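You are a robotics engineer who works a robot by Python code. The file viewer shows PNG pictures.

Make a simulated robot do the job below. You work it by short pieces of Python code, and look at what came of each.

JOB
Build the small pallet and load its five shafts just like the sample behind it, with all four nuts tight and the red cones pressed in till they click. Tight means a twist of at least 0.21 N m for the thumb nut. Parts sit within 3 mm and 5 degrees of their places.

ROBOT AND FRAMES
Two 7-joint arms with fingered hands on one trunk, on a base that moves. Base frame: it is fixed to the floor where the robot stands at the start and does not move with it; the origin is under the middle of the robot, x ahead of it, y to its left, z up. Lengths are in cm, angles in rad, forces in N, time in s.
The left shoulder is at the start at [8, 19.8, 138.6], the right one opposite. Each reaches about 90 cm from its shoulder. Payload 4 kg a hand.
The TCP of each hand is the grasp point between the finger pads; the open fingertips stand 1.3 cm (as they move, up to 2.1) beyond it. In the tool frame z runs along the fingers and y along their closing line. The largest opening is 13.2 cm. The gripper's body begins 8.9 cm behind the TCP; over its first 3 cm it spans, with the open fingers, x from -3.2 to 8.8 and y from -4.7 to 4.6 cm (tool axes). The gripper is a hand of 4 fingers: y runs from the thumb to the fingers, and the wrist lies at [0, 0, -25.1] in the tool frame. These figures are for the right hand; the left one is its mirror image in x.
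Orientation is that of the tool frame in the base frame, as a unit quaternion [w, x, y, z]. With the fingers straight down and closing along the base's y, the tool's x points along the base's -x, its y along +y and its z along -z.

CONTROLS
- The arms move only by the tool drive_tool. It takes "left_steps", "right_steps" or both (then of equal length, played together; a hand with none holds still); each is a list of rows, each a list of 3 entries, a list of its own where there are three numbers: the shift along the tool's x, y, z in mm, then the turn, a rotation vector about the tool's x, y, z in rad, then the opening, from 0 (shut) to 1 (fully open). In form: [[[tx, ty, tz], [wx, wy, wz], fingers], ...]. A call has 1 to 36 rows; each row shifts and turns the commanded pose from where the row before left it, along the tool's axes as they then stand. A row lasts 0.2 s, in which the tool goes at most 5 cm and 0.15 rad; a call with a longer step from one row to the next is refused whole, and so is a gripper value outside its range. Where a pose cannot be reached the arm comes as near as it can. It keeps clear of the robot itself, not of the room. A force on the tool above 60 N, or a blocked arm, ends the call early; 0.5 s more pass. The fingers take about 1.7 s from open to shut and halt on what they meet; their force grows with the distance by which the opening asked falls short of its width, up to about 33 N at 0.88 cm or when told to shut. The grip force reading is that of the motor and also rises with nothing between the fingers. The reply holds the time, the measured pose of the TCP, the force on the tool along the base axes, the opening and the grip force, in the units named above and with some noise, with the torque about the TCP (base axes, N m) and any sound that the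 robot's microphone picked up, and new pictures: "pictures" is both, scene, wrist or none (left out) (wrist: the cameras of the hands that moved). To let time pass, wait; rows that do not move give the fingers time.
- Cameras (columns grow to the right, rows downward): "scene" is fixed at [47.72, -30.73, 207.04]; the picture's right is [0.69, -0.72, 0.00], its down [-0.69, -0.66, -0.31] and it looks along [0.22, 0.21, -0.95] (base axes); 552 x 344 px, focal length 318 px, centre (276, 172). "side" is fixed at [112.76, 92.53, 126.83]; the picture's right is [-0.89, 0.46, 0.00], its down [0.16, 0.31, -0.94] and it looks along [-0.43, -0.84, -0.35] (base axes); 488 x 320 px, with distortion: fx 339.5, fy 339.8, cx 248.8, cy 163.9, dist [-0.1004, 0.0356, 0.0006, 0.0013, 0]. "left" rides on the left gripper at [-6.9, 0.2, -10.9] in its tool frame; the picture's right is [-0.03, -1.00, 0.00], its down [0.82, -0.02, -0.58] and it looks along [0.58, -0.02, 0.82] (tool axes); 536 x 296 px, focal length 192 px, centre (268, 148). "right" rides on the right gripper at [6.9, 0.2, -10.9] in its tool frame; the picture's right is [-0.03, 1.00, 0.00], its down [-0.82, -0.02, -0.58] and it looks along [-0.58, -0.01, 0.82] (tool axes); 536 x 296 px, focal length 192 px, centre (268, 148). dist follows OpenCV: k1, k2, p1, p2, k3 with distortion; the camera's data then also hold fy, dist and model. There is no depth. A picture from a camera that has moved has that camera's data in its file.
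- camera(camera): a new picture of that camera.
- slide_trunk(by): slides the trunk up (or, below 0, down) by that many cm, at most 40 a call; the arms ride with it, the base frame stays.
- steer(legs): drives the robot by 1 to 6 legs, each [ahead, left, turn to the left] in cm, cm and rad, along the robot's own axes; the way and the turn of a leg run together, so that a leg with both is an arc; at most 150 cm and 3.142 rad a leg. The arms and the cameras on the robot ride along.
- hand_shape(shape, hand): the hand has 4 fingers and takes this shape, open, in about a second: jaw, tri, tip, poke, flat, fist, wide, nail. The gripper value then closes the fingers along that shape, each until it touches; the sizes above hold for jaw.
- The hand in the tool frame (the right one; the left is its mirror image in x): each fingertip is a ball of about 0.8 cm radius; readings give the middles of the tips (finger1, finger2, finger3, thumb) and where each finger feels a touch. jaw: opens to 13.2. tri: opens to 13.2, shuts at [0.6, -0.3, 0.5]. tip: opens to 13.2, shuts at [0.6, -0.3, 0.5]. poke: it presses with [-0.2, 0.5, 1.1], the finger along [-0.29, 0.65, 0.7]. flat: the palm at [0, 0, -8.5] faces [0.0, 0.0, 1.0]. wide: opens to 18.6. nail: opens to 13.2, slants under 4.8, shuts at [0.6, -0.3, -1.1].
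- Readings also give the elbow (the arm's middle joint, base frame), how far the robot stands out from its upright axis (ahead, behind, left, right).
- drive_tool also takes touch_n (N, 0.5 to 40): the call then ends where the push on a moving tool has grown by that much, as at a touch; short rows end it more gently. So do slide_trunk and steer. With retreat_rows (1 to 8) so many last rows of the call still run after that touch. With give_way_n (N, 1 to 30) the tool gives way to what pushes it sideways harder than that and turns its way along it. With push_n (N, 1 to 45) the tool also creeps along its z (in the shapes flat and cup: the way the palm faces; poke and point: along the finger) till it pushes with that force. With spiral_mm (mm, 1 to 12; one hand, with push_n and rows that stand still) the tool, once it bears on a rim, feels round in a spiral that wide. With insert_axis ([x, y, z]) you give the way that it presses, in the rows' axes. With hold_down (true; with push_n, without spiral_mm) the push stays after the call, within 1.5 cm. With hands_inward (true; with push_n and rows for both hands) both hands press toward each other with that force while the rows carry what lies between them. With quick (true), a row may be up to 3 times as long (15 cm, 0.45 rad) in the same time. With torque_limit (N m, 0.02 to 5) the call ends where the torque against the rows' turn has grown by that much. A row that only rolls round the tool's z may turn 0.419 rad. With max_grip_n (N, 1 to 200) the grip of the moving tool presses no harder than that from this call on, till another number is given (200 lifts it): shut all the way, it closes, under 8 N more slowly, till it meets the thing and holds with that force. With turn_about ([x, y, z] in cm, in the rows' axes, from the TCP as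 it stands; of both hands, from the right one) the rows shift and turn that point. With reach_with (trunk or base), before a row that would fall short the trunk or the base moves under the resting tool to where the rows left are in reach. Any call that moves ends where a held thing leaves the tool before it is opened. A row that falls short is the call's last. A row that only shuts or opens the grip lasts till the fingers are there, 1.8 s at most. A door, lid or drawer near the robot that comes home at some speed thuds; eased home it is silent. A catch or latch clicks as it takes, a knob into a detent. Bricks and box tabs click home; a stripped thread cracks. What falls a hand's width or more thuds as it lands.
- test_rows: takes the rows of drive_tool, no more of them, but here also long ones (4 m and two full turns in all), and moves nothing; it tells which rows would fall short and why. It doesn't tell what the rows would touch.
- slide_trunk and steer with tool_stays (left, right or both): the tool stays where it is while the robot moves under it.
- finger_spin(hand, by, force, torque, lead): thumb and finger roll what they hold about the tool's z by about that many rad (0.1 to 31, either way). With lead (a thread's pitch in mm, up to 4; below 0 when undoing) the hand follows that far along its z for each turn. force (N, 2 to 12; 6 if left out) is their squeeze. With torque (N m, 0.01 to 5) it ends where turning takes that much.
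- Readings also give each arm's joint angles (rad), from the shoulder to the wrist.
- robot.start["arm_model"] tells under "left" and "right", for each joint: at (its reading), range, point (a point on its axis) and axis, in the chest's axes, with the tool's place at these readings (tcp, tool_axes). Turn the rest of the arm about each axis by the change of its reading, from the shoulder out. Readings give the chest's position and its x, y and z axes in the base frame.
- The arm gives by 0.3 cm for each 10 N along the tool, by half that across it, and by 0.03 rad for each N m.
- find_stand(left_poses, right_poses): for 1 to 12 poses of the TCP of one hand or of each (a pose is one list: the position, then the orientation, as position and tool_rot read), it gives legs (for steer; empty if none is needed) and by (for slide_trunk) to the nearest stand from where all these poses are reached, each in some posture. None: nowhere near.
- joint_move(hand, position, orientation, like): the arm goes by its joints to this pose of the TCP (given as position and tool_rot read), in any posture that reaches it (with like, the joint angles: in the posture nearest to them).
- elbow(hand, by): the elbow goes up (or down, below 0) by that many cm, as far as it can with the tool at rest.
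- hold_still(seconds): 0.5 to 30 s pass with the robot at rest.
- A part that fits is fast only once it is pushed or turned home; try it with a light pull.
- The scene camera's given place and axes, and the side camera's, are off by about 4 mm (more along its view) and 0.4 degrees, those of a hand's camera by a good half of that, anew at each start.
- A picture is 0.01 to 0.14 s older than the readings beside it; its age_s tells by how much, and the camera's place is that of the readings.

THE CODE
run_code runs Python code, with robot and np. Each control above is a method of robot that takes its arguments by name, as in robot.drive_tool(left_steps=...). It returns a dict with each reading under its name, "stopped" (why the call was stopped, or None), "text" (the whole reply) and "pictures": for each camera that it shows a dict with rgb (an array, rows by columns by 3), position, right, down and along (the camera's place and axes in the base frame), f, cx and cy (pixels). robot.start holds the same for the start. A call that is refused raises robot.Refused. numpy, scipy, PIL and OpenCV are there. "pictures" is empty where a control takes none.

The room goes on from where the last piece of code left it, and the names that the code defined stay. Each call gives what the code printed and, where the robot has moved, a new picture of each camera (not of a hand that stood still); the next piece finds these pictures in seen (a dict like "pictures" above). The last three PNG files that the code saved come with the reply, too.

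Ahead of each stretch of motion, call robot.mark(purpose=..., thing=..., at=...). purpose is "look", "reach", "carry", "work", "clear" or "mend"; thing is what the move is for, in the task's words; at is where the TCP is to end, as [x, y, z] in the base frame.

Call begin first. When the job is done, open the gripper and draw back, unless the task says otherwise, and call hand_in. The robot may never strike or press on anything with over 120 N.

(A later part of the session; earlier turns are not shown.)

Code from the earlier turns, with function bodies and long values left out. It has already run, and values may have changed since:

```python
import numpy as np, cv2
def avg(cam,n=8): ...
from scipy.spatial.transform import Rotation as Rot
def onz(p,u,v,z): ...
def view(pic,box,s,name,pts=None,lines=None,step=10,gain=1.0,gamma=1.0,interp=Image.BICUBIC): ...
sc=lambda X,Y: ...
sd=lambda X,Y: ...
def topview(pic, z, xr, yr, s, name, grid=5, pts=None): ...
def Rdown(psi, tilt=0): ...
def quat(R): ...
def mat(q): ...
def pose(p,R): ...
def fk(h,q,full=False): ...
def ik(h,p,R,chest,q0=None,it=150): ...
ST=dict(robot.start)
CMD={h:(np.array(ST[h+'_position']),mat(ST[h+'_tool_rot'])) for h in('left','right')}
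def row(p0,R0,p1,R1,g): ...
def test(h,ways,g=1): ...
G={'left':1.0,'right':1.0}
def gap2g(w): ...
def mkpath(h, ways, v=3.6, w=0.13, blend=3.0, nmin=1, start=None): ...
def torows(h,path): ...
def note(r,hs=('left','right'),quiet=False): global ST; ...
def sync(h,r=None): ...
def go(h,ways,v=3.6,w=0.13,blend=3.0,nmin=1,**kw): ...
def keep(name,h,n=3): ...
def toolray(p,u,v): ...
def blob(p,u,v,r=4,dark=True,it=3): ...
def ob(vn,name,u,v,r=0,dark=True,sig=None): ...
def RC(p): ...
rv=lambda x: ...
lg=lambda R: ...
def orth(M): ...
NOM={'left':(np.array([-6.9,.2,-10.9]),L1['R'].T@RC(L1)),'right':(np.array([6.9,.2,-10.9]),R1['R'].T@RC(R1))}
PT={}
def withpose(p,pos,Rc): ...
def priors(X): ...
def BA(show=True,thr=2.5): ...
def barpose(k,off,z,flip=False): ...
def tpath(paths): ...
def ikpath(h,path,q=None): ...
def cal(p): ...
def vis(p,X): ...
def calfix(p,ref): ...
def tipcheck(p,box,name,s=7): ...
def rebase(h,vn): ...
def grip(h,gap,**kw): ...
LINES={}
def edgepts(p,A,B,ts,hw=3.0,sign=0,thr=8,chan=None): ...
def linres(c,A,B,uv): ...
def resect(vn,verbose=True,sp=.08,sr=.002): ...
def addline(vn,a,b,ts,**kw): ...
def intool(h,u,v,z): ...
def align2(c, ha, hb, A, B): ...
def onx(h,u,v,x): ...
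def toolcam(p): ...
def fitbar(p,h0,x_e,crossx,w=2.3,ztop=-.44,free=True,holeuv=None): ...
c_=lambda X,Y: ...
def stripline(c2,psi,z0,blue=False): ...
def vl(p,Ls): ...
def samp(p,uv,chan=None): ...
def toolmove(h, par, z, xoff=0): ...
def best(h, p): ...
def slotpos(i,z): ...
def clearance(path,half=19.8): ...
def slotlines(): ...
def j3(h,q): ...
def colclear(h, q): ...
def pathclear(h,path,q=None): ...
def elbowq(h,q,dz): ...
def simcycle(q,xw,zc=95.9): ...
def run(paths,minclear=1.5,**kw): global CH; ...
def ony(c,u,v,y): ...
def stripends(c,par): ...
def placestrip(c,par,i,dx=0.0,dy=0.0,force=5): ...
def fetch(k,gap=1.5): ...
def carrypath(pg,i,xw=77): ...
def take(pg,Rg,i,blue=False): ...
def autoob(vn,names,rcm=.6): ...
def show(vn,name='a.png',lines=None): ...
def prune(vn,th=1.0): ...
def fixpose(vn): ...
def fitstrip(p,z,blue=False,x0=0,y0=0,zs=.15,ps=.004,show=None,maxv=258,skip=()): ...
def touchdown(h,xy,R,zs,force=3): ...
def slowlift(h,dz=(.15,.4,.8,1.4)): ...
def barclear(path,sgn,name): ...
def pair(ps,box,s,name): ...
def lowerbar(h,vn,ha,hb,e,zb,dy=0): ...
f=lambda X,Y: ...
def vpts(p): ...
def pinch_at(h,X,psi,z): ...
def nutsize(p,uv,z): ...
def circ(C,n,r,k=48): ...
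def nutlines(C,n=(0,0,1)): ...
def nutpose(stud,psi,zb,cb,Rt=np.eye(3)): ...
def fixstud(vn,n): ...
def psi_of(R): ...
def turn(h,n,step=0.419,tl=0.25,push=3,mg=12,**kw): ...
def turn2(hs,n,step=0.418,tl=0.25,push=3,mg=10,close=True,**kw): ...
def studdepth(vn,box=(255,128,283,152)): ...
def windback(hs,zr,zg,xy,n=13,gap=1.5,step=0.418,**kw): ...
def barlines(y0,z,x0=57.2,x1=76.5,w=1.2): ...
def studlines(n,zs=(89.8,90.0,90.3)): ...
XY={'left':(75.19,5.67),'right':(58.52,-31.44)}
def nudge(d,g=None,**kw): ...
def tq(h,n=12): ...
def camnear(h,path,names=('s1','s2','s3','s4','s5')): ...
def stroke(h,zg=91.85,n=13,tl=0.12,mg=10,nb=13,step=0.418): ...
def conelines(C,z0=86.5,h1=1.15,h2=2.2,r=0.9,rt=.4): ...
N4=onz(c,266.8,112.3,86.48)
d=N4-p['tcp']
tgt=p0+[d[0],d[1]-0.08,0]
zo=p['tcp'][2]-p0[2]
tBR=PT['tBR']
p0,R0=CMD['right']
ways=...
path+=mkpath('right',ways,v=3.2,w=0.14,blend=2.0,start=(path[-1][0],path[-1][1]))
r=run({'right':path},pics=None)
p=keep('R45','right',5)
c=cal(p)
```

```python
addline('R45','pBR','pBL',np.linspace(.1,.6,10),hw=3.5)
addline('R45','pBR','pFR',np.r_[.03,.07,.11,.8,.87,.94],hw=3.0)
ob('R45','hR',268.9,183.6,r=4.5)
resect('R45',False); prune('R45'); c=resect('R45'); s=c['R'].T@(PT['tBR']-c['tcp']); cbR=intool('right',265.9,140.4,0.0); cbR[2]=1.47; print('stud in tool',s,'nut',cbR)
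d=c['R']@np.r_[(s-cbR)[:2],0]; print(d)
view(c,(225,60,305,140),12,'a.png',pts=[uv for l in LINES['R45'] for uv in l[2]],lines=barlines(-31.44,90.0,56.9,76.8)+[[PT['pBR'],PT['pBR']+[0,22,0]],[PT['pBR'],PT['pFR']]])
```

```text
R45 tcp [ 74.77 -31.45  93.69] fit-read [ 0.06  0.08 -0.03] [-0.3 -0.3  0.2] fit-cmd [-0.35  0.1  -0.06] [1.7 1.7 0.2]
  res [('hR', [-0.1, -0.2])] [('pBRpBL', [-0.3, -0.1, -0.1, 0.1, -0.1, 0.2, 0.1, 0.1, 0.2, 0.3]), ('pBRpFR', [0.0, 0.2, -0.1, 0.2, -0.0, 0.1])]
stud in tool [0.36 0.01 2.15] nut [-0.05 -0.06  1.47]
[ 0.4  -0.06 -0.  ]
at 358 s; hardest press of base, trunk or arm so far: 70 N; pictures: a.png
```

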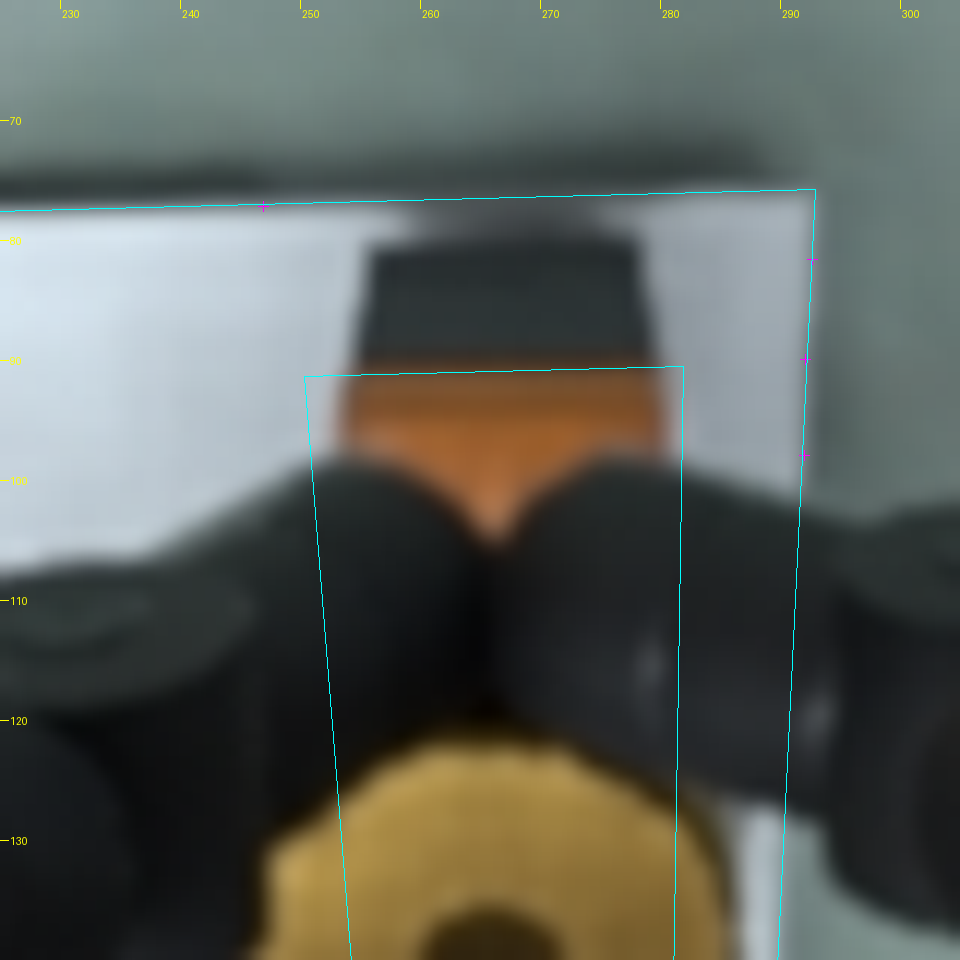

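```python
p0,R0=CMD['right']; p0=p0+[0.39,-0.06,0]
r=run({'right':[(p0+[0,0,-d],R0,G['right']) for d in [.1,.25,.4,.55,.7,.85,1.0,1.15,1.3,1.45,1.6]]},touch_n=4,check=False,pics=None)
print(r['right_fingertips'],r.get('right_touch'))
p=keep('R46','right',5); c=cal(p)
view(c,(203,90,333,180),9,'a.png',gamma=0.8,pts=[PT['tBR']])
```

```text
right t 360.4 p [ 75.33 -31.47  92.27] dcmd [-0.18  0.14  0.12] drot(mrad) [2. 2. 0.] F [-2.1, 0.3, -0.3] T [0.0, -0.01, 0.01] gap 0.0 grip 3.5
{'right_touch': [[1.4, 0.13, 0.24], [-1.65, 0.2, 0.51], [-1.58, -0.51, 0.5], [1.44, -0.3, 0.42]], "right joints allow a turn about the tool's z of": [5.76, -0.873], 'hardest press of base, trunk or arm so far': '70 N', 'stops so far': 1}
[[1.79, 0.25, 0.33], [-1.74, 0.49, 0.5], [-1.82, -0.76, 0.43], [1.83, -0.37, 0.38]] [[1.4, 0.13, 0.24], [-1.65, 0.2, 0.51], [-1.58, -0.51, 0.5], [1.44, -0.3, 0.42]]
R46 cam in tool [  6.74   0.27 -10.88] [[-0.0276, 0.9997, -0.0006], [-0.8172, -0.023, -0.5759], [-0.5758, -0.0154, 0.8175]]
at 360 s; hardest press of base, trunk or arm so far: 70 N; pictures: scene, right, side, a.png
```

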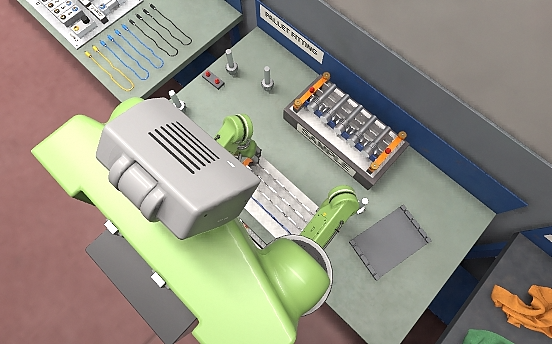

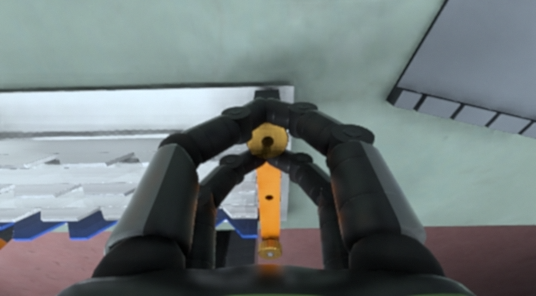

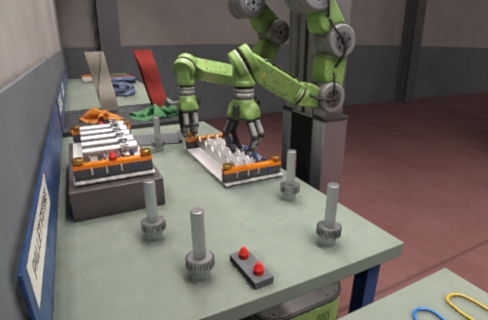

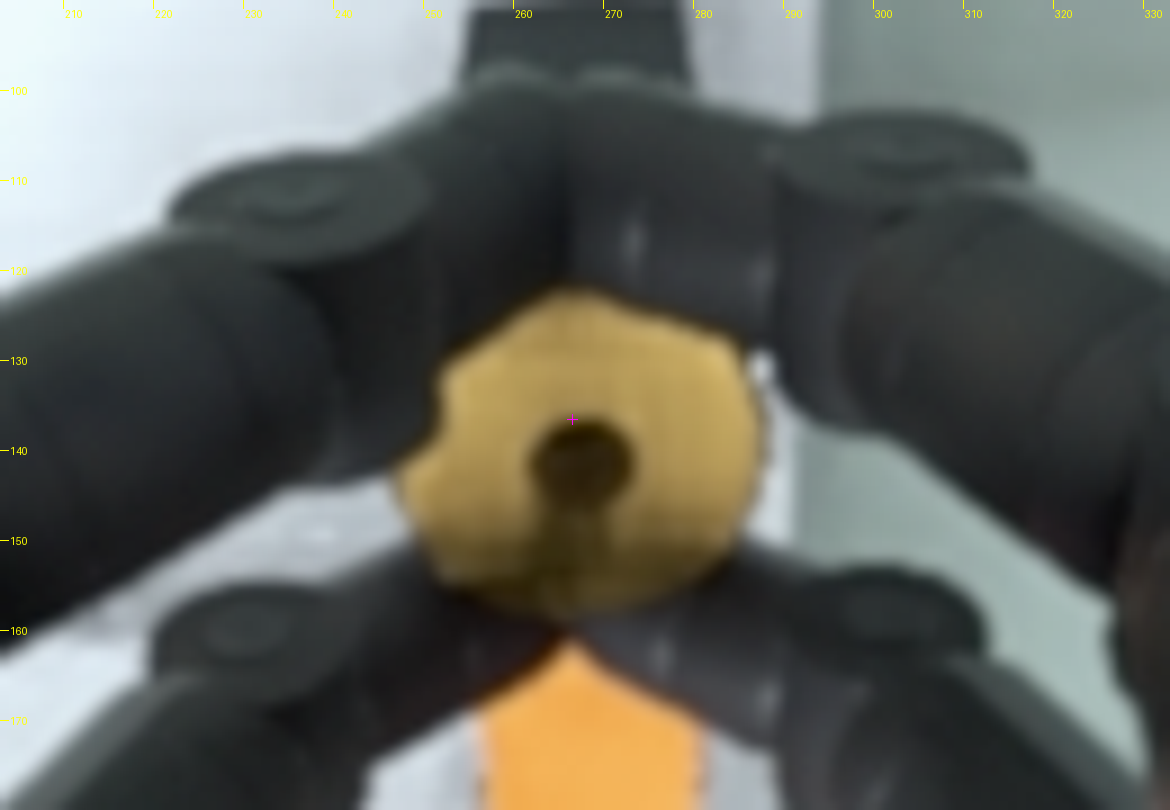

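```python
robot.mark(purpose='work',thing='back right thumb nut: screw it down',at=[75.12,-31.45,91.8])
nudge({'right':(-0.15,0,-0.05)},quiet=True)
r=turn2(['right'],13,push=3,tl=0.15,mg=8,close=False)
p=keep('R47','right',4); print(colclear('right',np.array(ST['right_joint angles'])))
XY['right']=(75.10,-31.48)
if not r['stopped']:
    r=stroke('right',zg=91.85)
p2=keep('R48','right',4)
pair([p,p2],(213,90,323,180),6.5,'a.png')
```

```text
right t 364.2 p [ 75.17 -31.48  91.82] dcmd [0. 0. 0.] drot(mrad) [0. 0. 0.] F [1.0, 2.5, 0.3] T [0.03, 0.01, 0.03] gap 0.0 grip 8.2
{'right_touch': [[1.38, 0.15, 0.35], [-1.37, 0.11, 0.36], [-1.35, -0.35, 0.28], [1.43, -0.3, 0.44]], "right joints allow a turn about the tool's z of": [0.175, -6.283], 'hardest press of base, trunk or arm so far': '70 N', 'stops so far': 1}
right dz -0.41 turned 5.44 psi -2.3 [[1.84, 0.05, 0.31], [-1.77, 0.34, 0.47], [-1.74, -0.38, 0.35], [1.9, -0.58, 0.37]] [-0.068, -0.347, 0.251, 2.1, 2.033, 2.656, 2.829]
R47 cam in tool [  6.92   0.08 -10.82] [[-0.0237, 0.9997, -0.0012], [-0.8157, -0.02, -0.5782], [-0.578, -0.0127, 0.816]]
5.048296288484986
open [75.08, -31.4, 91.71] None [-0.4, -0.6, -0.3]
right t 372.1 p [ 75.14 -31.46  91.68] dcmd [ 0.05 -0.03 -0.09] drot(mrad) [4. 2. 8.] F [2.0, 1.8, 0.0] T [0.06, -0.03, 0.08] gap 0.01 grip 10.0
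{'right_touch': [[1.63, 0.2, 0.51], [-1.31, 0.06, 0.42], [-1.43, -0.26, 0.52], None], "right joints allow a turn about the tool's z of": [0.175, -6.283], 'hardest press of base, trunk or arm so far': '70 N', 'stops so far': 1}
psi -2.3 [[1.79, 0.41, 0.51], [-1.87, 0.25, 0.41], [-1.83, -0.37, 0.5], [2.03, -0.18, 0.39]]
R48 cam in tool [  6.86   0.2  -10.89] [[-0.0265, 0.9996, -0.0009], [-0.8158, -0.0221, -0.5781], [-0.5779, -0.0146, 0.816]]
at 372 s; hardest press of base, trunk or arm so far: 70 N; pictures: scene, right, side, a.png
```

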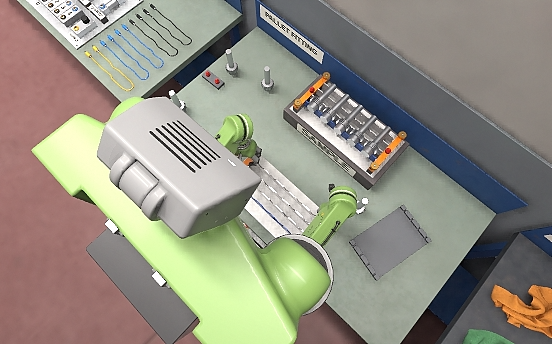

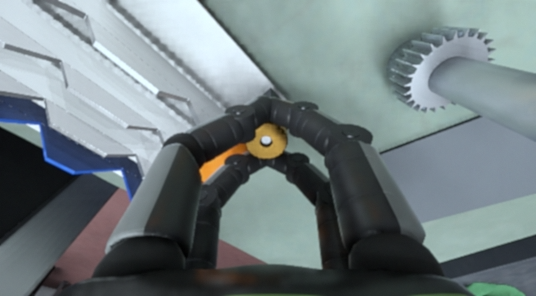

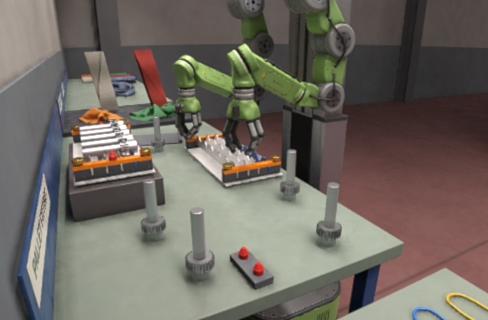

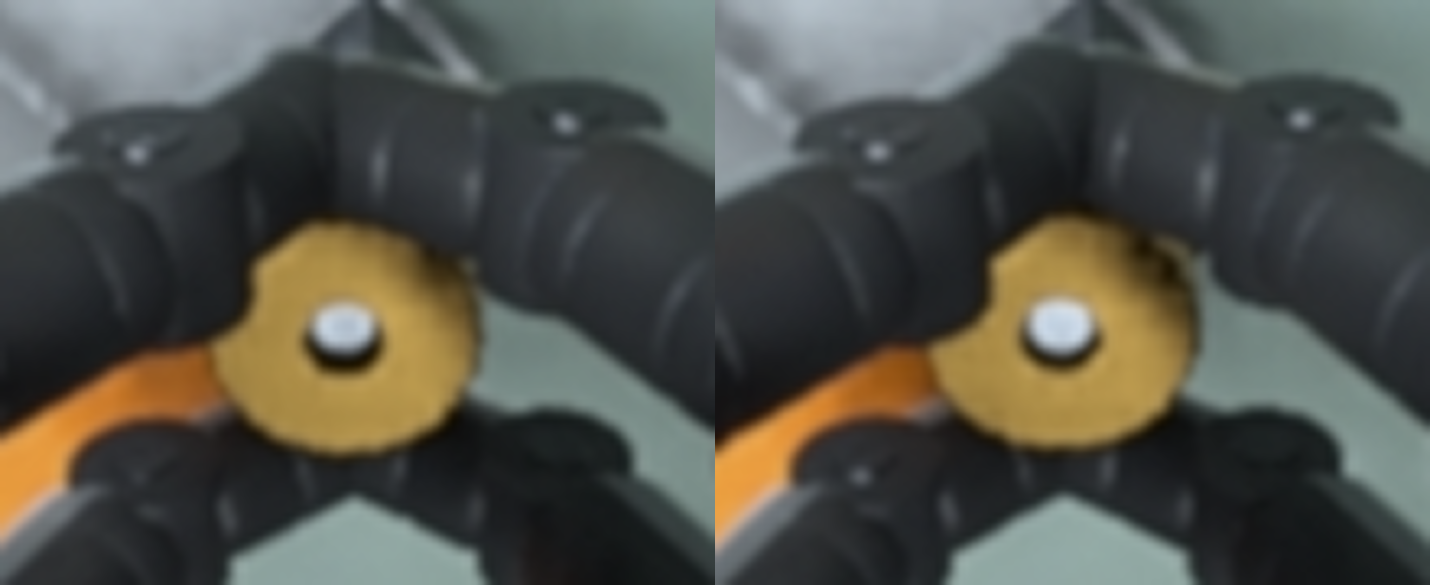

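```python
ps=[]
for i in range(3):
    r=stroke('right',zg=91.85); ps.append(keep('R49_%d'%i,'right',4))
    if r['stopped']: break
pair(ps,(228,105,308,170),6,'a.png')
```

```text
open [74.95, -31.49, 91.61] [[1.31, 0.45, 0.27], [-1.24, 0.38, 0.29], [-1.37, -0.71, 0.26], [1.26, -0.85, 0.53]] [-0.7, 1.5, -0.2]
right t 380.2 p [ 75.15 -31.59  91.68] dcmd [ 0.14 -0.1  -0.03] drot(mrad) [-3.  1.  4.] F [2.4, 5.1, -0.9] T [0.05, -0.01, 0.06] gap 0.07 grip 9.7
{'right_touch': [[1.4, 0.34, 0.34], [-1.3, 0.23, 0.3], [-1.43, -0.29, 0.39], [1.31, -0.24, 0.33]], "right joints allow a turn about the tool's z of": [0.175, -6.283], 'hardest press of base, trunk or arm so far': '70 N', 'stops so far': 1}
psi -2.3 [[1.72, 0.4, 0.27], [-1.79, 0.27, 0.25], [-1.86, -0.4, 0.33], [1.98, -0.32, 0.3]]
R49_0 cam in tool [  6.86   0.12 -10.9 ] [[-0.0265, 0.9996, 0.0005], [-0.816, -0.0213, -0.5776], [-0.5774, -0.0157, 0.8163]]
open [75.17, -31.46, 91.79] [[1.36, 0.35, 0.16], [-1.27, 0.41, 0.2], [-1.37, -0.65, 0.34], [1.42, -0.55, 0.34]] [-3.0, 0.5, 1.3]
right t 389.1 p [ 75.23 -31.35  91.84] dcmd [0.09 0.12 0.03] drot(mrad) [-1.  6.  6.] F [1.6, 3.2, -0.6] T [-0.02, 0.02, 0.01] gap 0.6 grip 7.7
{'right_touch': [[1.39, 0.24, 0.17], [-1.35, 0.43, 0.31], [-1.38, -0.42, 0.32], [1.41, -0.57, 0.31]], "right joints allow a turn about the tool's z of": [0.175, -6.283], 'hardest press of base, trunk or arm so far': '70 N', 'stops so far': 1}
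psi -2.3 [[1.81, 0.42, 0.2], [-1.85, 0.65, 0.28], [-1.75, -0.64, 0.28], [1.95, -0.63, 0.26]]
R49_1 cam in tool [  6.79   0.24 -10.87] [[-0.0245, 0.9997, -0.0012], [-0.8171, -0.0207, -0.5763], [-0.5761, -0.0131, 0.8173]]
open [75.08, -31.47, 91.91] [None, None, None, [1.22, -0.93, 0.55]] [0.8, 0.1, -0.2]
right t 397.1 p [ 75.21 -31.49  91.82] dcmd [ 0.12 -0.02 -0.07] drot(mrad) [0. 9. 6.] F [1.9, 2.5, -0.1] T [0.04, -0.02, 0.03] gap 0.0 grip 9.8
{'right_touch': [[1.33, 0.12, 0.52], [-1.3, 0.18, 0.4], [-1.43, -0.3, 0.34], [1.5, -0.16, 0.37]], "right joints allow a turn about the tool's z of": [0.175, -6.283], 'hardest press of base, trunk or arm so far': '70 N', 'stops so far': 1}
psi -2.3 [[1.74, 0.32, 0.37], [-1.76, 0.3, 0.39], [-1.77, -0.45, 0.44], [1.95, -0.26, 0.49]]
R49_2 cam in tool [  6.91   0.11 -10.93] [[-0.0236, 0.9997, -0.0032], [-0.8162, -0.021, -0.5775], [-0.5774, -0.0111, 0.8165]]
at 397 s; hardest press of base, trunk or arm so far: 70 N; pictures: scene, side, a.png
```

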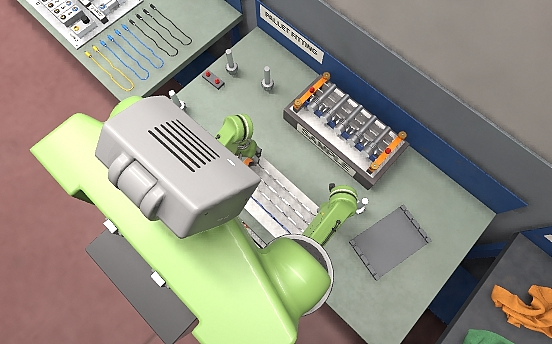

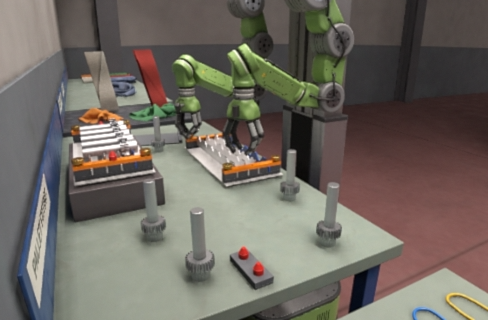

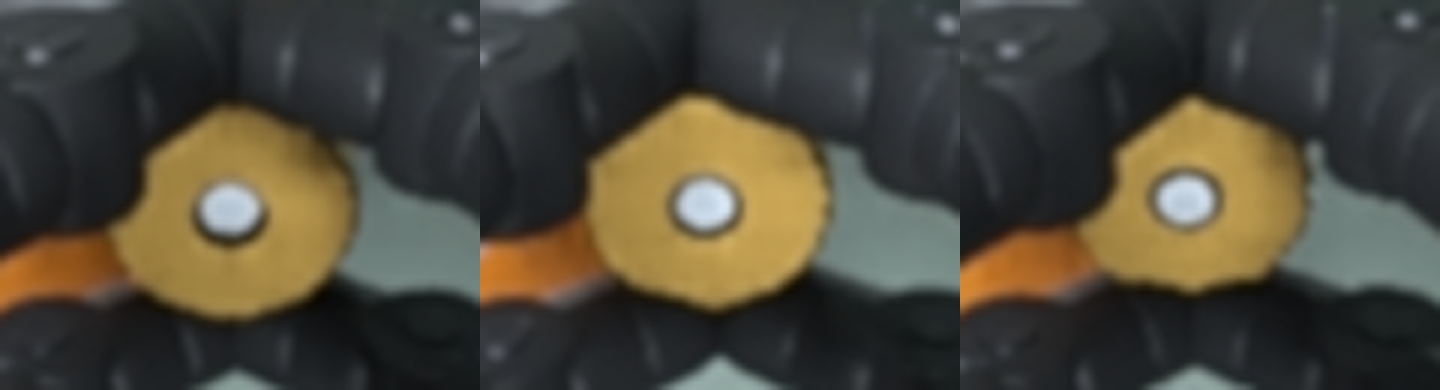

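```python
r=stroke('right',zg=91.72); p=keep('R50','right',4); pair([p],(228,105,308,170),6,'a.png')
```

```text
open [75.1, -31.6, 91.87] [[1.13, 0.62, 0.41], [-1.34, 0.57, 0.29], [-1.23, -0.67, 0.37], [1.3, -0.81, 0.43]] [-1.1, 0.4, 1.3]
right t 404.0 p [ 74.98 -31.54  91.65] dcmd [0. 0. 0.] drot(mrad) [0. 0. 0.] F [-2.5, 2.3, 3.1] T [0.09, -0.04, -0.08] gap 0.01 grip 9.8
STOPPED stopped in row 5 (right hand): the torque grew by the amount asked; the commanded pose is now the measured one
{'right_touch': [[1.57, 0.01, 0.34], [-1.51, 0.08, 0.17], [-1.55, -0.21, 0.36], None], "right joints allow a turn about the tool's z of": [4.538, -1.92], 'hardest press of base, trunk or arm so far': '70 N', 'stops so far': 1, 'stopped in row 5 (right hand)': 'the torque grew by the amount asked; the commanded pose is now the measured one'}
psi 2.0 [[1.73, 0.12, 0.41], [-1.72, 0.33, 0.2], [-1.75, -0.37, 0.38], [1.96, -0.41, 0.37]]
R50 cam in tool [  6.85   0.14 -10.99] [[-0.0273, 0.9996, 0.0034], [-0.8154, -0.0204, -0.5785], [-0.5782, -0.0185, 0.8156]]
at 404 s; hardest press of base, trunk or arm so far: 70 N; pictures: scene, right, side, a.png
```

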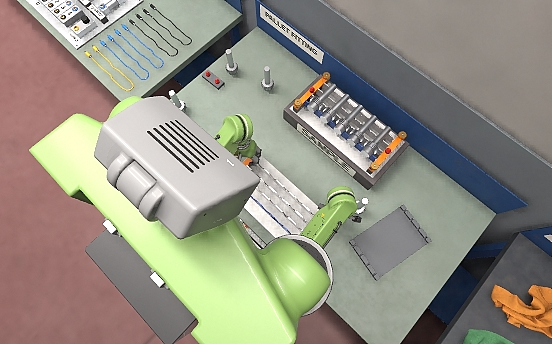

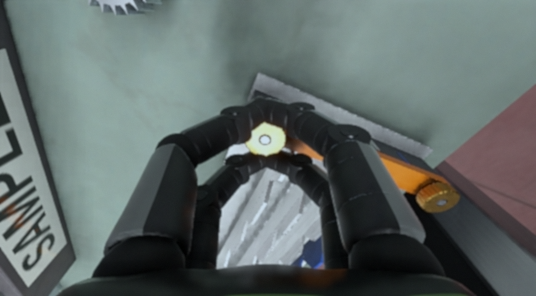

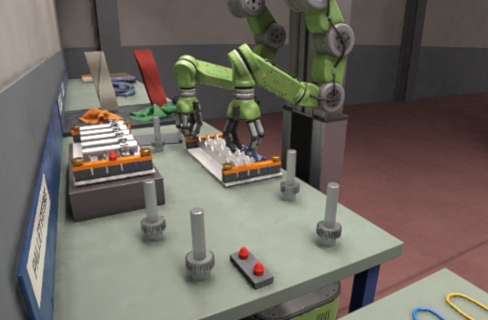

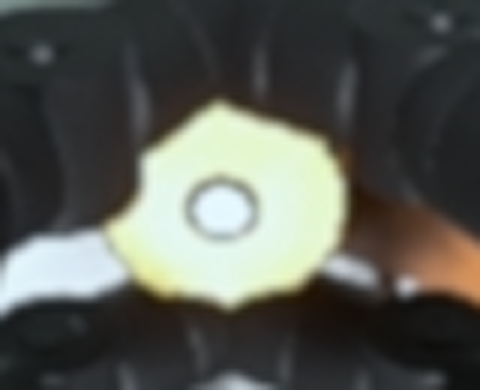

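```python
robot.mark(purpose='work',thing='back right thumb nut: tighten',at=[75.12,-31.45,91.65])
r=turn2(['right'],24,step=0.05,push=0,tl=0.38,mg=14,close=False)
```

```text
right t 406.8 p [ 74.87 -31.28  91.6 ] dcmd [0. 0. 0.] drot(mrad) [0. 0. 0.] F [1.0, 2.1, 1.9] T [0.03, -0.01, 0.28] gap 0.01 grip 14.3
STOPPED stopped in row 8 (right hand): the torque grew by the amount asked; the commanded pose is now the measured one
{'right_touch': [[1.57, -0.05, 0.26], None, [-1.46, -0.18, 0.35], None], "right joints allow a turn about the tool's z of": [4.014, -2.269], 'hardest press of base, trunk or arm so far': '70 N', 'stops so far': 1, 'stopped in row 8 (right hand)': 'the torque grew by the amount asked; the commanded pose is now the measured one'}
right dz -0.05 turned 0.34 psi 1.65 [[1.83, -0.05, 0.36], [-1.81, 0.76, 0.39], [-1.79, 0.01, 0.23], [1.89, -0.78, 0.5]] [-0.072, -0.709, 0.862, 1.696, 2.267, 2.353, -0.885]
at 407 s; hardest press of base, trunk or arm so far: 70 N; pictures: scene, right, side
```

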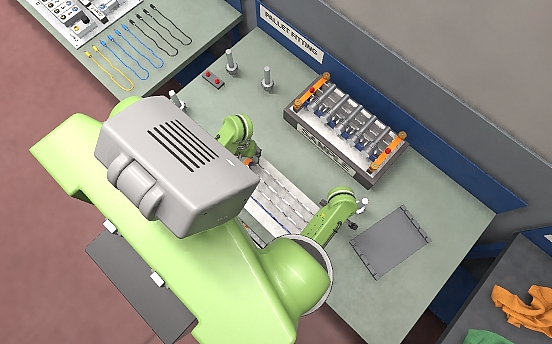

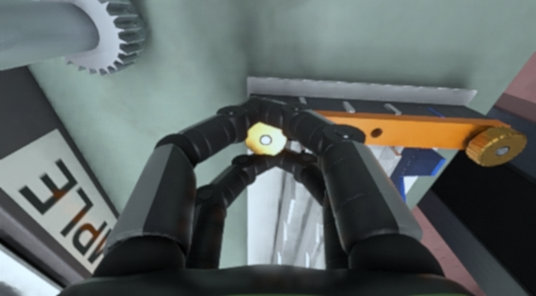

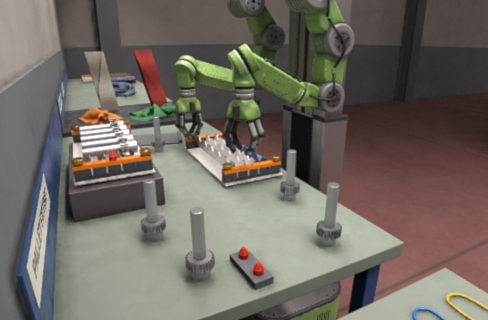

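```python
CH=np.array(ST['chest position']); print(CH,ST['trunk travel left (down, up)'],ST['robot x, y, heading'],ST['chest axes'])
pd,_=avg('side',8); pdc=calfix(pd,'D0'); L=[]
for h in ['left','right']:
    P,R,pts,ax=fk(h,np.array(ST[h+'_joint angles']),True); sk=np.r_[pts,[P]]+CH; L.append(sk); print(h,sk.round(1),ST[h+'_position'],ST[h+'_elbow'])
view(pdc,(160,0,370,190),6.5,'a.png',lines=L,pts=list(L[0])+list(L[1]),step=20)
ps,_=avg('scene',6); psc=calfix(ps,'S0'); view(psc,(200,100,400,300),6,'b.png',lines=L,pts=list(L[0])+list(L[1]),step=20)
```

```text
[ 41.69 -13.45 140.61] [-81.6, 2.4] [41.39, -13.5, 0.003] [[1.0, 0.001, -0.0006], [-0.001, 1.0, -0.0003], [0.0006, 0.0003, 1.0]]
left [[ 49.5   6.3 150.6]
 [ 49.5   6.3 140.6]
 [ 40.    6.7 126.8]
 [ 41.2   6.6 109.7]
 [ 51.5   6.2 111.2]
 [ 69.8   5.5 121.1]
 [ 69.8   5.4 114.1]
 [ 69.8   5.3  95.9]] [69.79, 5.27, 95.82] [41.26, 6.62, 109.59]
right [[ 49.5 -33.2 150.6]
 [ 49.5 -33.2 140.6]
 [ 38.6 -34.  127.9]
 [ 44.8 -33.6 111.8]
 [ 55.1 -32.8 111.1]
 [ 75.  -31.4 116.8]
 [ 75.  -31.4 109.8]
 [ 74.9 -31.3  91.7]] [74.87, -31.28, 91.6] [44.82, -33.82, 111.96]
at 407 s; hardest press of base, trunk or arm so far: 70 N; pictures: a.png, b.png
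```

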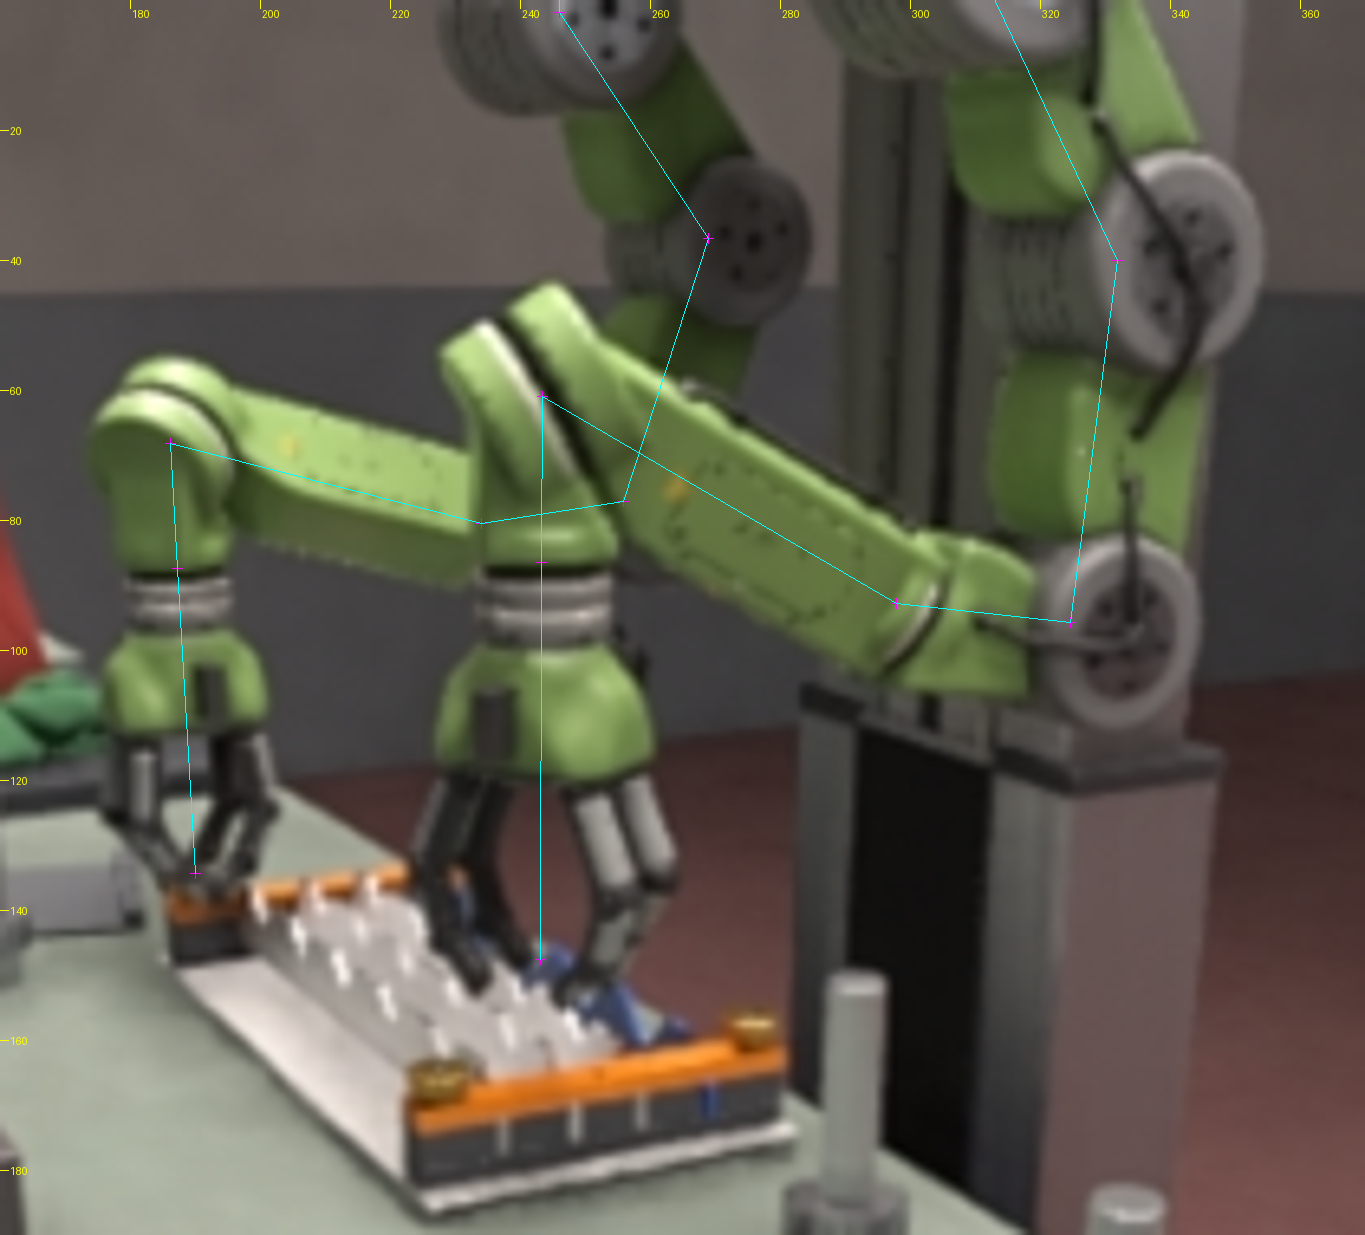

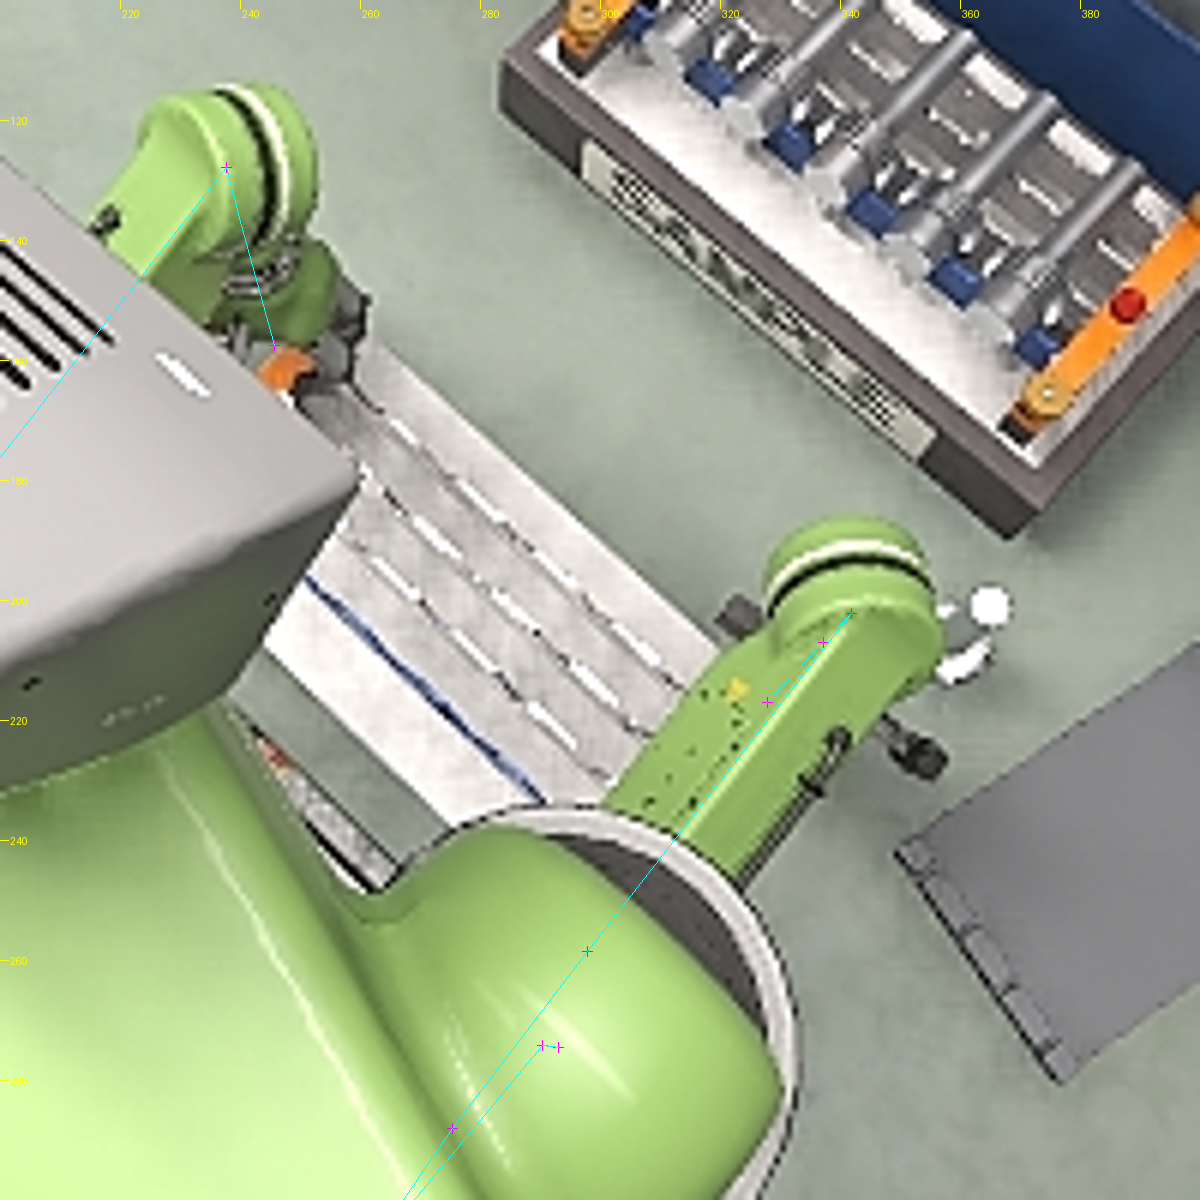

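```python
def Rh(h,th,beta):
    return Rot.from_euler('z',th).as_matrix()@Rot.from_euler('y',-(np.pi/2-beta)).as_matrix()@Rdown(0 if h=='left' else np.pi)
STAND=['s1','s2','s3','s4','s5']
BOX={'pallet':((56.9,-33.9,85),(76.9,8.15,92.3)),'sample':((95.4,-35.8,85),(120,10,100.7)),'rack':((70,-64,85),(99,-43,88)),'holder':((85.4,39.8,85),(90,50,88.7)),'table':((52.3,-90,80),(120,50.5,85))}
def envdist(X,rad,skip=()):
    best_=(99,'')
    for n,(lo,hi) in BOX.items():
        if n in skip: continue
        d=np.linalg.norm(np.maximum(0,np.maximum(np.array(lo)-X,X-np.array(hi))))-rad; best_=min(best_,(d,n))
    for n in STAND:
        if n in skip: continue
        rr=np.hypot(*(X[:2]-PT[n][:2]))
        d=min(np.hypot(max(rr-1.1,0),max(X[2]-98.7,0)),np.hypot(max(rr-2.4,0),max(X[2]-89.4,0)))-rad; best_=min(best_,(d,n))
    return best_
def armspheres(h,q,ch,gap=5):
    P,R,pts,ax=fk(h,q,True); pts=pts+ch; P=P+ch; S=[]
    S+=[(pts[3],6,'elbow')]+[(pts[3]+(pts[4]-pts[3])*t,4.5,'fore') for t in(.5,1)]+[(pts[4]+(pts[5]-pts[4])*t,4.6,'fore') for t in(.25,.5,.75)]+[(pts[5],5.7,'wrist')]
    for x,rad in [((0,0,-19),3.6),((0,0,-15),3.6)]+[((0,s*1.8,-11.3),3.6) for s in(-1,1)]+[(NOM[h][0],2.2)]: S.append((P+R@np.array(x),rad,'hand'))
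    y=gap/2+.8
    for sx in(-1.8,1.8):
        for sy in(-1,1):
            for yy,zz,rad in [(y,.5,.8),(y+1.3,-.9,.9),(3.7+gap*.3,-4.3,1.1),(3.5+gap*.15,-7,1.1)]: S.append((P+R@np.array([sx,sy*yy,zz]),rad,'finger'))
    return S
def envclear(h,q,ch,skip=(),gap=5,parts=None):
    o=min((envdist(X,rad,skip)+(nm,) for X,rad,nm in armspheres(h,q,ch,gap) if parts is None or nm in parts)); return (round(o[0],1),)+o[1:]
def seeds(h,az): return [np.array([-az if h=='right' else az,a,b,c,d,e,0.]) for a,b,c in [(-.3,.5,1.0)] for d,e in [(1,1),(-1,1),(1,-1),(-1,-1),(0,1),(0,-1)]]
def pickposes(h,n,ch,beta=0.12,ths=np.arange(-1.2,1.9,.2)):
    for th in ths:
        P=np.r_[PT[n][:2],94.1]; R=Rh(h,th,beta); W=P-25.1*R[:,2]-ch-[7.84,19.8*(1 if h=='left' else -1),0]; az=np.arctan2(W[1],W[0]); out=[]
        for q0 in seeds(h,az):
            q,e,pts=ik(h,P,R,ch,q0)
            if e<1e-3 and q[5]>0 and not any(np.abs(q-o).max()<.3 for o in out): out.append(q)
        for q in out[:1]: print(n,'th',round(th,1),'r',round(np.hypot(*W[:2]),1),'az',round(az,2),q.round(2),'col',round(colclear(h,q),1),envclear(h,q,ch,(n,)))
pickposes('right','s5',CH,ths=np.arange(.2,1.9,.2))
pickposes('left','s4',CH,ths=np.arange(-.6,.9,.3))
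pickposes('left','s3',CH,ths=np.arange(-.6,1.3,.3))
pickposes('left','s1',CH,ths=np.arange(-.6,1.3,.3))
pickposes('left','s2',CH,ths=np.arange(-1.5,1.3,.3))
```

```text
s5 th 0.2 r 15.1 az -0.61 [ 0.62 -0.74  0.47  1.48 -1.66  0.96  2.51] col 0.1 (np.float64(0.7), 'pallet', 'finger')
s5 th 0.4 r 19.3 az -0.77 [ 0.78 -0.71  0.65  1.28 -1.94  1.37  2.43] col 1.0 (np.float64(1.3), 'pallet', 'finger')
s5 th 0.6 r 24.1 az -0.83 [ 0.84 -0.61  0.77  1.06 -2.15  1.68  2.3 ] col 2.4 (np.float64(2.0), 'pallet', 'finger')
s5 th 0.8 r 29.0 az -0.84 [ 0.84 -0.47  0.84  0.84 -2.34  1.95  2.14] col 3.8 (np.float64(2.6), 'pallet', 'finger')
s5 th 1.0 r 34.0 az -0.81 [ 0.82 -0.29  0.85  0.61 -2.54  2.18  1.95] col 5.8 (np.float64(3.4), 'rack', 'wrist')
s5 th 1.2 r 38.7 az -0.77 [ 0.77 -0.06  0.79  0.38 -2.77  2.39  1.71] col 9.4 (np.float64(3.4), 'rack', 'wrist')
s4 th -0.6 r 45.6 az 0.8 [ 0.81  0.46  0.41  0.09 -2.07  1.64  2.05] col 17.6 (np.float64(3.8), 'holder', 'wrist')
s4 th -0.3 r 38.6 az 0.74 [ 0.75 -0.06  0.9   0.22 -1.75  1.24  2.27] col 9.5 (np.float64(2.4), 's2', 'fore')
s4 th 0.0 r 33.1 az 0.6 [ 0.61 -0.36  1.06  0.38 -1.33  0.79  2.3 ] col 5.2 (np.float64(1.2), 's2', 'fore')
s4 th 0.3 r 30.6 az 0.38 [ 0.38  0.03 -0.2   1.54 -0.85  0.13  2.34] col 12.1 (np.float64(3.6), 's2', 'fore')
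s4 th 0.6 r 32.0 az 0.15 [ 0.15 -0.25  0.52  1.02  1.13  0.54  0.25] col 6.9 (np.float64(1.3), 'pallet', 'wrist')
s3 th 0.0 r 42.0 az 1.01 [ 1.01  0.16  0.73  0.13 -1.7   1.21  2.23] col 12.3 (np.float64(-2.6), 's1', 'wrist')
s3 th 0.3 r 36.7 az 0.88 [ 0.88 -0.17  0.96  0.28 -1.28  0.77  2.26] col 7.5 (np.float64(1.4), 's2', 'fore')
s3 th 0.6 r 34.3 az 0.68 [ 0.68  0.17 -0.23  1.43 -0.74  0.14  2.23] col 13.5 (np.float64(-1.5), 's2', 'fore')
s3 th 0.9 r 35.6 az 0.47 [ 0.47 -0.1   0.46  0.92  1.1   0.53  0.3 ] col 9.7 (np.float64(2.5), 's2', 'fore')
s3 th 1.2 r 40.2 az 0.31 [0.31 0.09 0.41 0.72 1.16 1.04 0.07] col 13.0 (np.float64(3.1), 'holder', 'finger')
s1 th -0.3 r 45.5 az 1.68 [ 1.68  0.46  0.41  0.09 -2.76  2.31  1.61] col 13.6 (np.float64(6.5), 'table', 'finger')
s1 th 0.0 r 38.4 az 1.73 [ 1.73 -0.08  0.88  0.26 -2.43  2.03  1.95] col 12.2 (np.float64(6.5), 'table', 'finger')
s1 th 0.3 r 30.9 az 1.73 [ 1.73 -0.4   0.85  0.76 -2.14  1.68  2.28] col 12.2 (np.float64(6.5), 'table', 'finger')
s1 th 0.6 r 23.9 az 1.64 [ 1.64 -0.44  0.37  1.38 -1.89  1.21  2.58] col 11.8 (np.float64(6.5), 'table', 'finger')
s1 th 0.9 r 18.7 az 1.39 [ 1.39 -0.46  0.12  1.65 -1.48  0.58  2.66] col 9.1 (np.float64(4.3), 's2', 'wrist')
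s1 th 1.2 r 17.7 az 0.98 [ 0.98 -0.64  0.41  1.48  0.78  0.33  0.67] col 3.5 (np.float64(-2.5), 's2', 'wrist')
s2 th 0.6 r 6.6 az 2.93 [-0.22 -1.09  0.13  1.79  0.8   1.11  0.55] col 5.1 (np.float64(3.2), 'pallet', 'hand')
s2 th 1.2 r 9.3 az -0.99 [-1.   -1.14  0.96  1.19  0.9   2.7  -0.44] col 13.8 (np.float64(-0.4), 'pallet', 'wrist')
at 407 s; hardest press of base, trunk or arm so far: 70 N; pictures: none, as the robot has not moved
```

```python
sync('right'); p0,R0=CMD['right']; S=CH[:2]+[7.84,-19.8]
arc=lambda r,a,z: np.r_[S+r*np.array([np.cos(a),np.sin(a)]),z]
g=gap2g(1.6); path=[(p0,R0,g),(p0+[0,0,.6],R0,g)]
G0=G['right']; G['right']=g
ways=[(p0+[0.3,0,4],R0,gap2g(3)),((79,-31.2,102.5),Rdown(1.9)),(arc(39,.02,102.9),Rdown(2.1)),(arc(42,-.3,102.7),Rdown(2.3)),(arc(42,-.72,101.5),Rdown(2.4))]
path+=mkpath('right',ways,v=3.8,w=0.14,blend=2.5,start=(path[-1][0],R0)); G['right']=G0
o=ikpath('right',path); print(np.round([colclear('right',q) for q,_,_ in o],1)); print([envclear('right',q,CH,('pallet',),gap=3)[0] for q,_,_ in o]); print(tpath({'right':path}))
if min(colclear('right',q) for q,_,_ in o)>2:
    robot.mark(purpose='clear',thing='back right thumb nut; make room for the left hand',at=list(np.round(path[-1][0],1)))
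    r=run({'right':path},pics=None); print(colclear('right',np.array(ST['right_joint angles'])))
```

```text
[2.9 2.9 2.9 2.9 2.9 2.7 2.5 3.7 4.6 5.4 6.3 6.8 6.4 6.  5.8 5.7 5.9]
[np.float64(5.3), np.float64(5.7), np.float64(5.6), np.float64(5.5), np.float64(5.3), np.float64(4.8), np.float64(4.0), np.float64(2.9), np.float64(2.9), np.float64(3.0), np.float64(4.5), np.float64(6.5), np.float64(8.7), np.float64(11.3), np.float64(12.5), np.float64(12.3), np.float64(12.2)]
every row is in reach
right t 412.2 p [ 80.72 -61.2  101.5 ] dcmd [-0.39 -0.26  0.  ] drot(mrad) [ -6.   0. -16.] F [0.2, -0.4, -0.1] T [0.0, 0.01, 0.0] gap 2.94 grip 0.0
{"right joints allow a turn about the tool's z of": [5.76, -0.524], 'hardest press of base, trunk or arm so far': '70 N', 'stops so far': 1}
5.548538207003184
at 412 s; hardest press of base, trunk or arm so far: 70 N; pictures: scene, right, side
```

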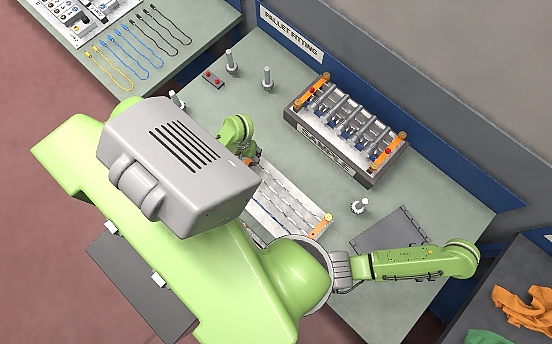

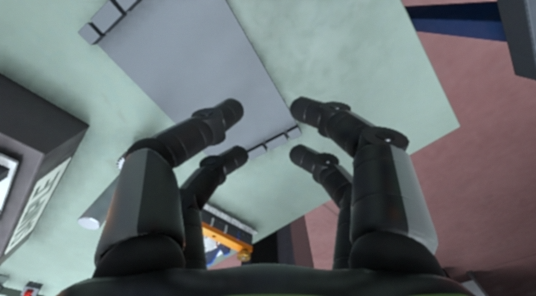

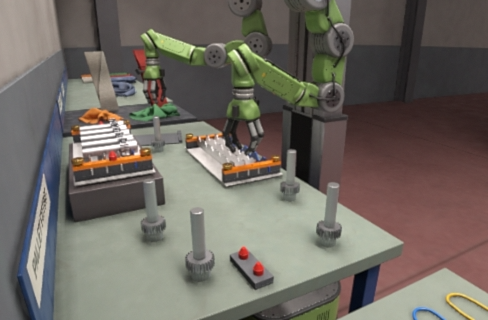

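```python
sync('left'); CH=np.array(ST['chest position']); print(CMD['left'][0],psi_of(CMD['left'][1]))
c2=PT['c2']; Rl=Rdown(np.pi)
ways=[((84,7,96),Rdown(3.5),gap2g(3.2)),((89,30,95),Rdown(3.2)),((c2[0]+1.7,c2[1],93.5),Rl),((c2[0]+1.7,c2[1],90.8),Rl)]
path=mkpath('left',ways,v=4.0,w=0.14)
o=ikpath('left',path); print(np.round([colclear('left',q) for q,_,_ in o],1)); print([envclear('left',q,CH,('holder',),gap=3)[:2] for q,_,_ in o]); print(tpath({'left':path}))
if min(colclear('left',q) for q,_,_ in o)>2:
    robot.mark(purpose='reach',thing='red cone',at=[c2[0]+1.8,c2[1],87.95])
    r=run({'left':path},pics=None)
    p=keep('L46','left',5); c=cal(p)
    view(c,(0,0,536,296),2.7,'a.png',step=20,lines=conelines(PT['c1'])+conelines(c2))
    view(c,(183,50,313,140),10,'b.png',gamma=0.7,lines=conelines(PT['c1'])+conelines(c2))
```

```text
[69.81  5.25 95.81] -2.5657751854491924
[ 2.3  2.4  3.6  5.4  6.9  8.   9.2 10.5 11.9 13.5 15.  16.5 18.2 19.3 19.6]
[(np.float64(2.2), 'pallet'), (np.float64(2.3), 'pallet'), (np.float64(2.3), 'pallet'), (np.float64(3.4), 'pallet'), (np.float64(5.7), 'pallet'), (np.float64(6.0), 'sample'), (np.float64(6.0), 'sample'), (np.float64(7.7), 'sample'), (np.float64(8.9), 'table'), (np.float64(8.7), 'table'), (np.float64(5.5), 's3'), (np.float64(3.7), 's3'), (np.float64(3.6), 's3'), (np.float64(3.1), 's3'), (np.float64(2.6), 's3')]
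every row is in reach
left t 416.4 p [89.57 42.24 90.94] dcmd [-0.12 -0.04  0.14] drot(mrad) [ 2. -6.  2.] F [0.4, 0.2, 0.5] T [0.0, -0.01, -0.03] gap 3.23 grip 0.0
{"left joints allow a turn about the tool's z of": [3.316, -2.793], 'hardest press of base, trunk or arm so far': '70 N', 'stops so far': 1}
L46 cam in tool [ -6.95   0.21 -10.9 ] [[-0.0277, -0.9997, 0.0002], [0.8164, -0.0227, -0.577], [0.5767, -0.0158, 0.8168]]
at 416 s; hardest press of base, trunk or arm so far: 70 N; pictures: scene, left, side, a.png, b.png
```

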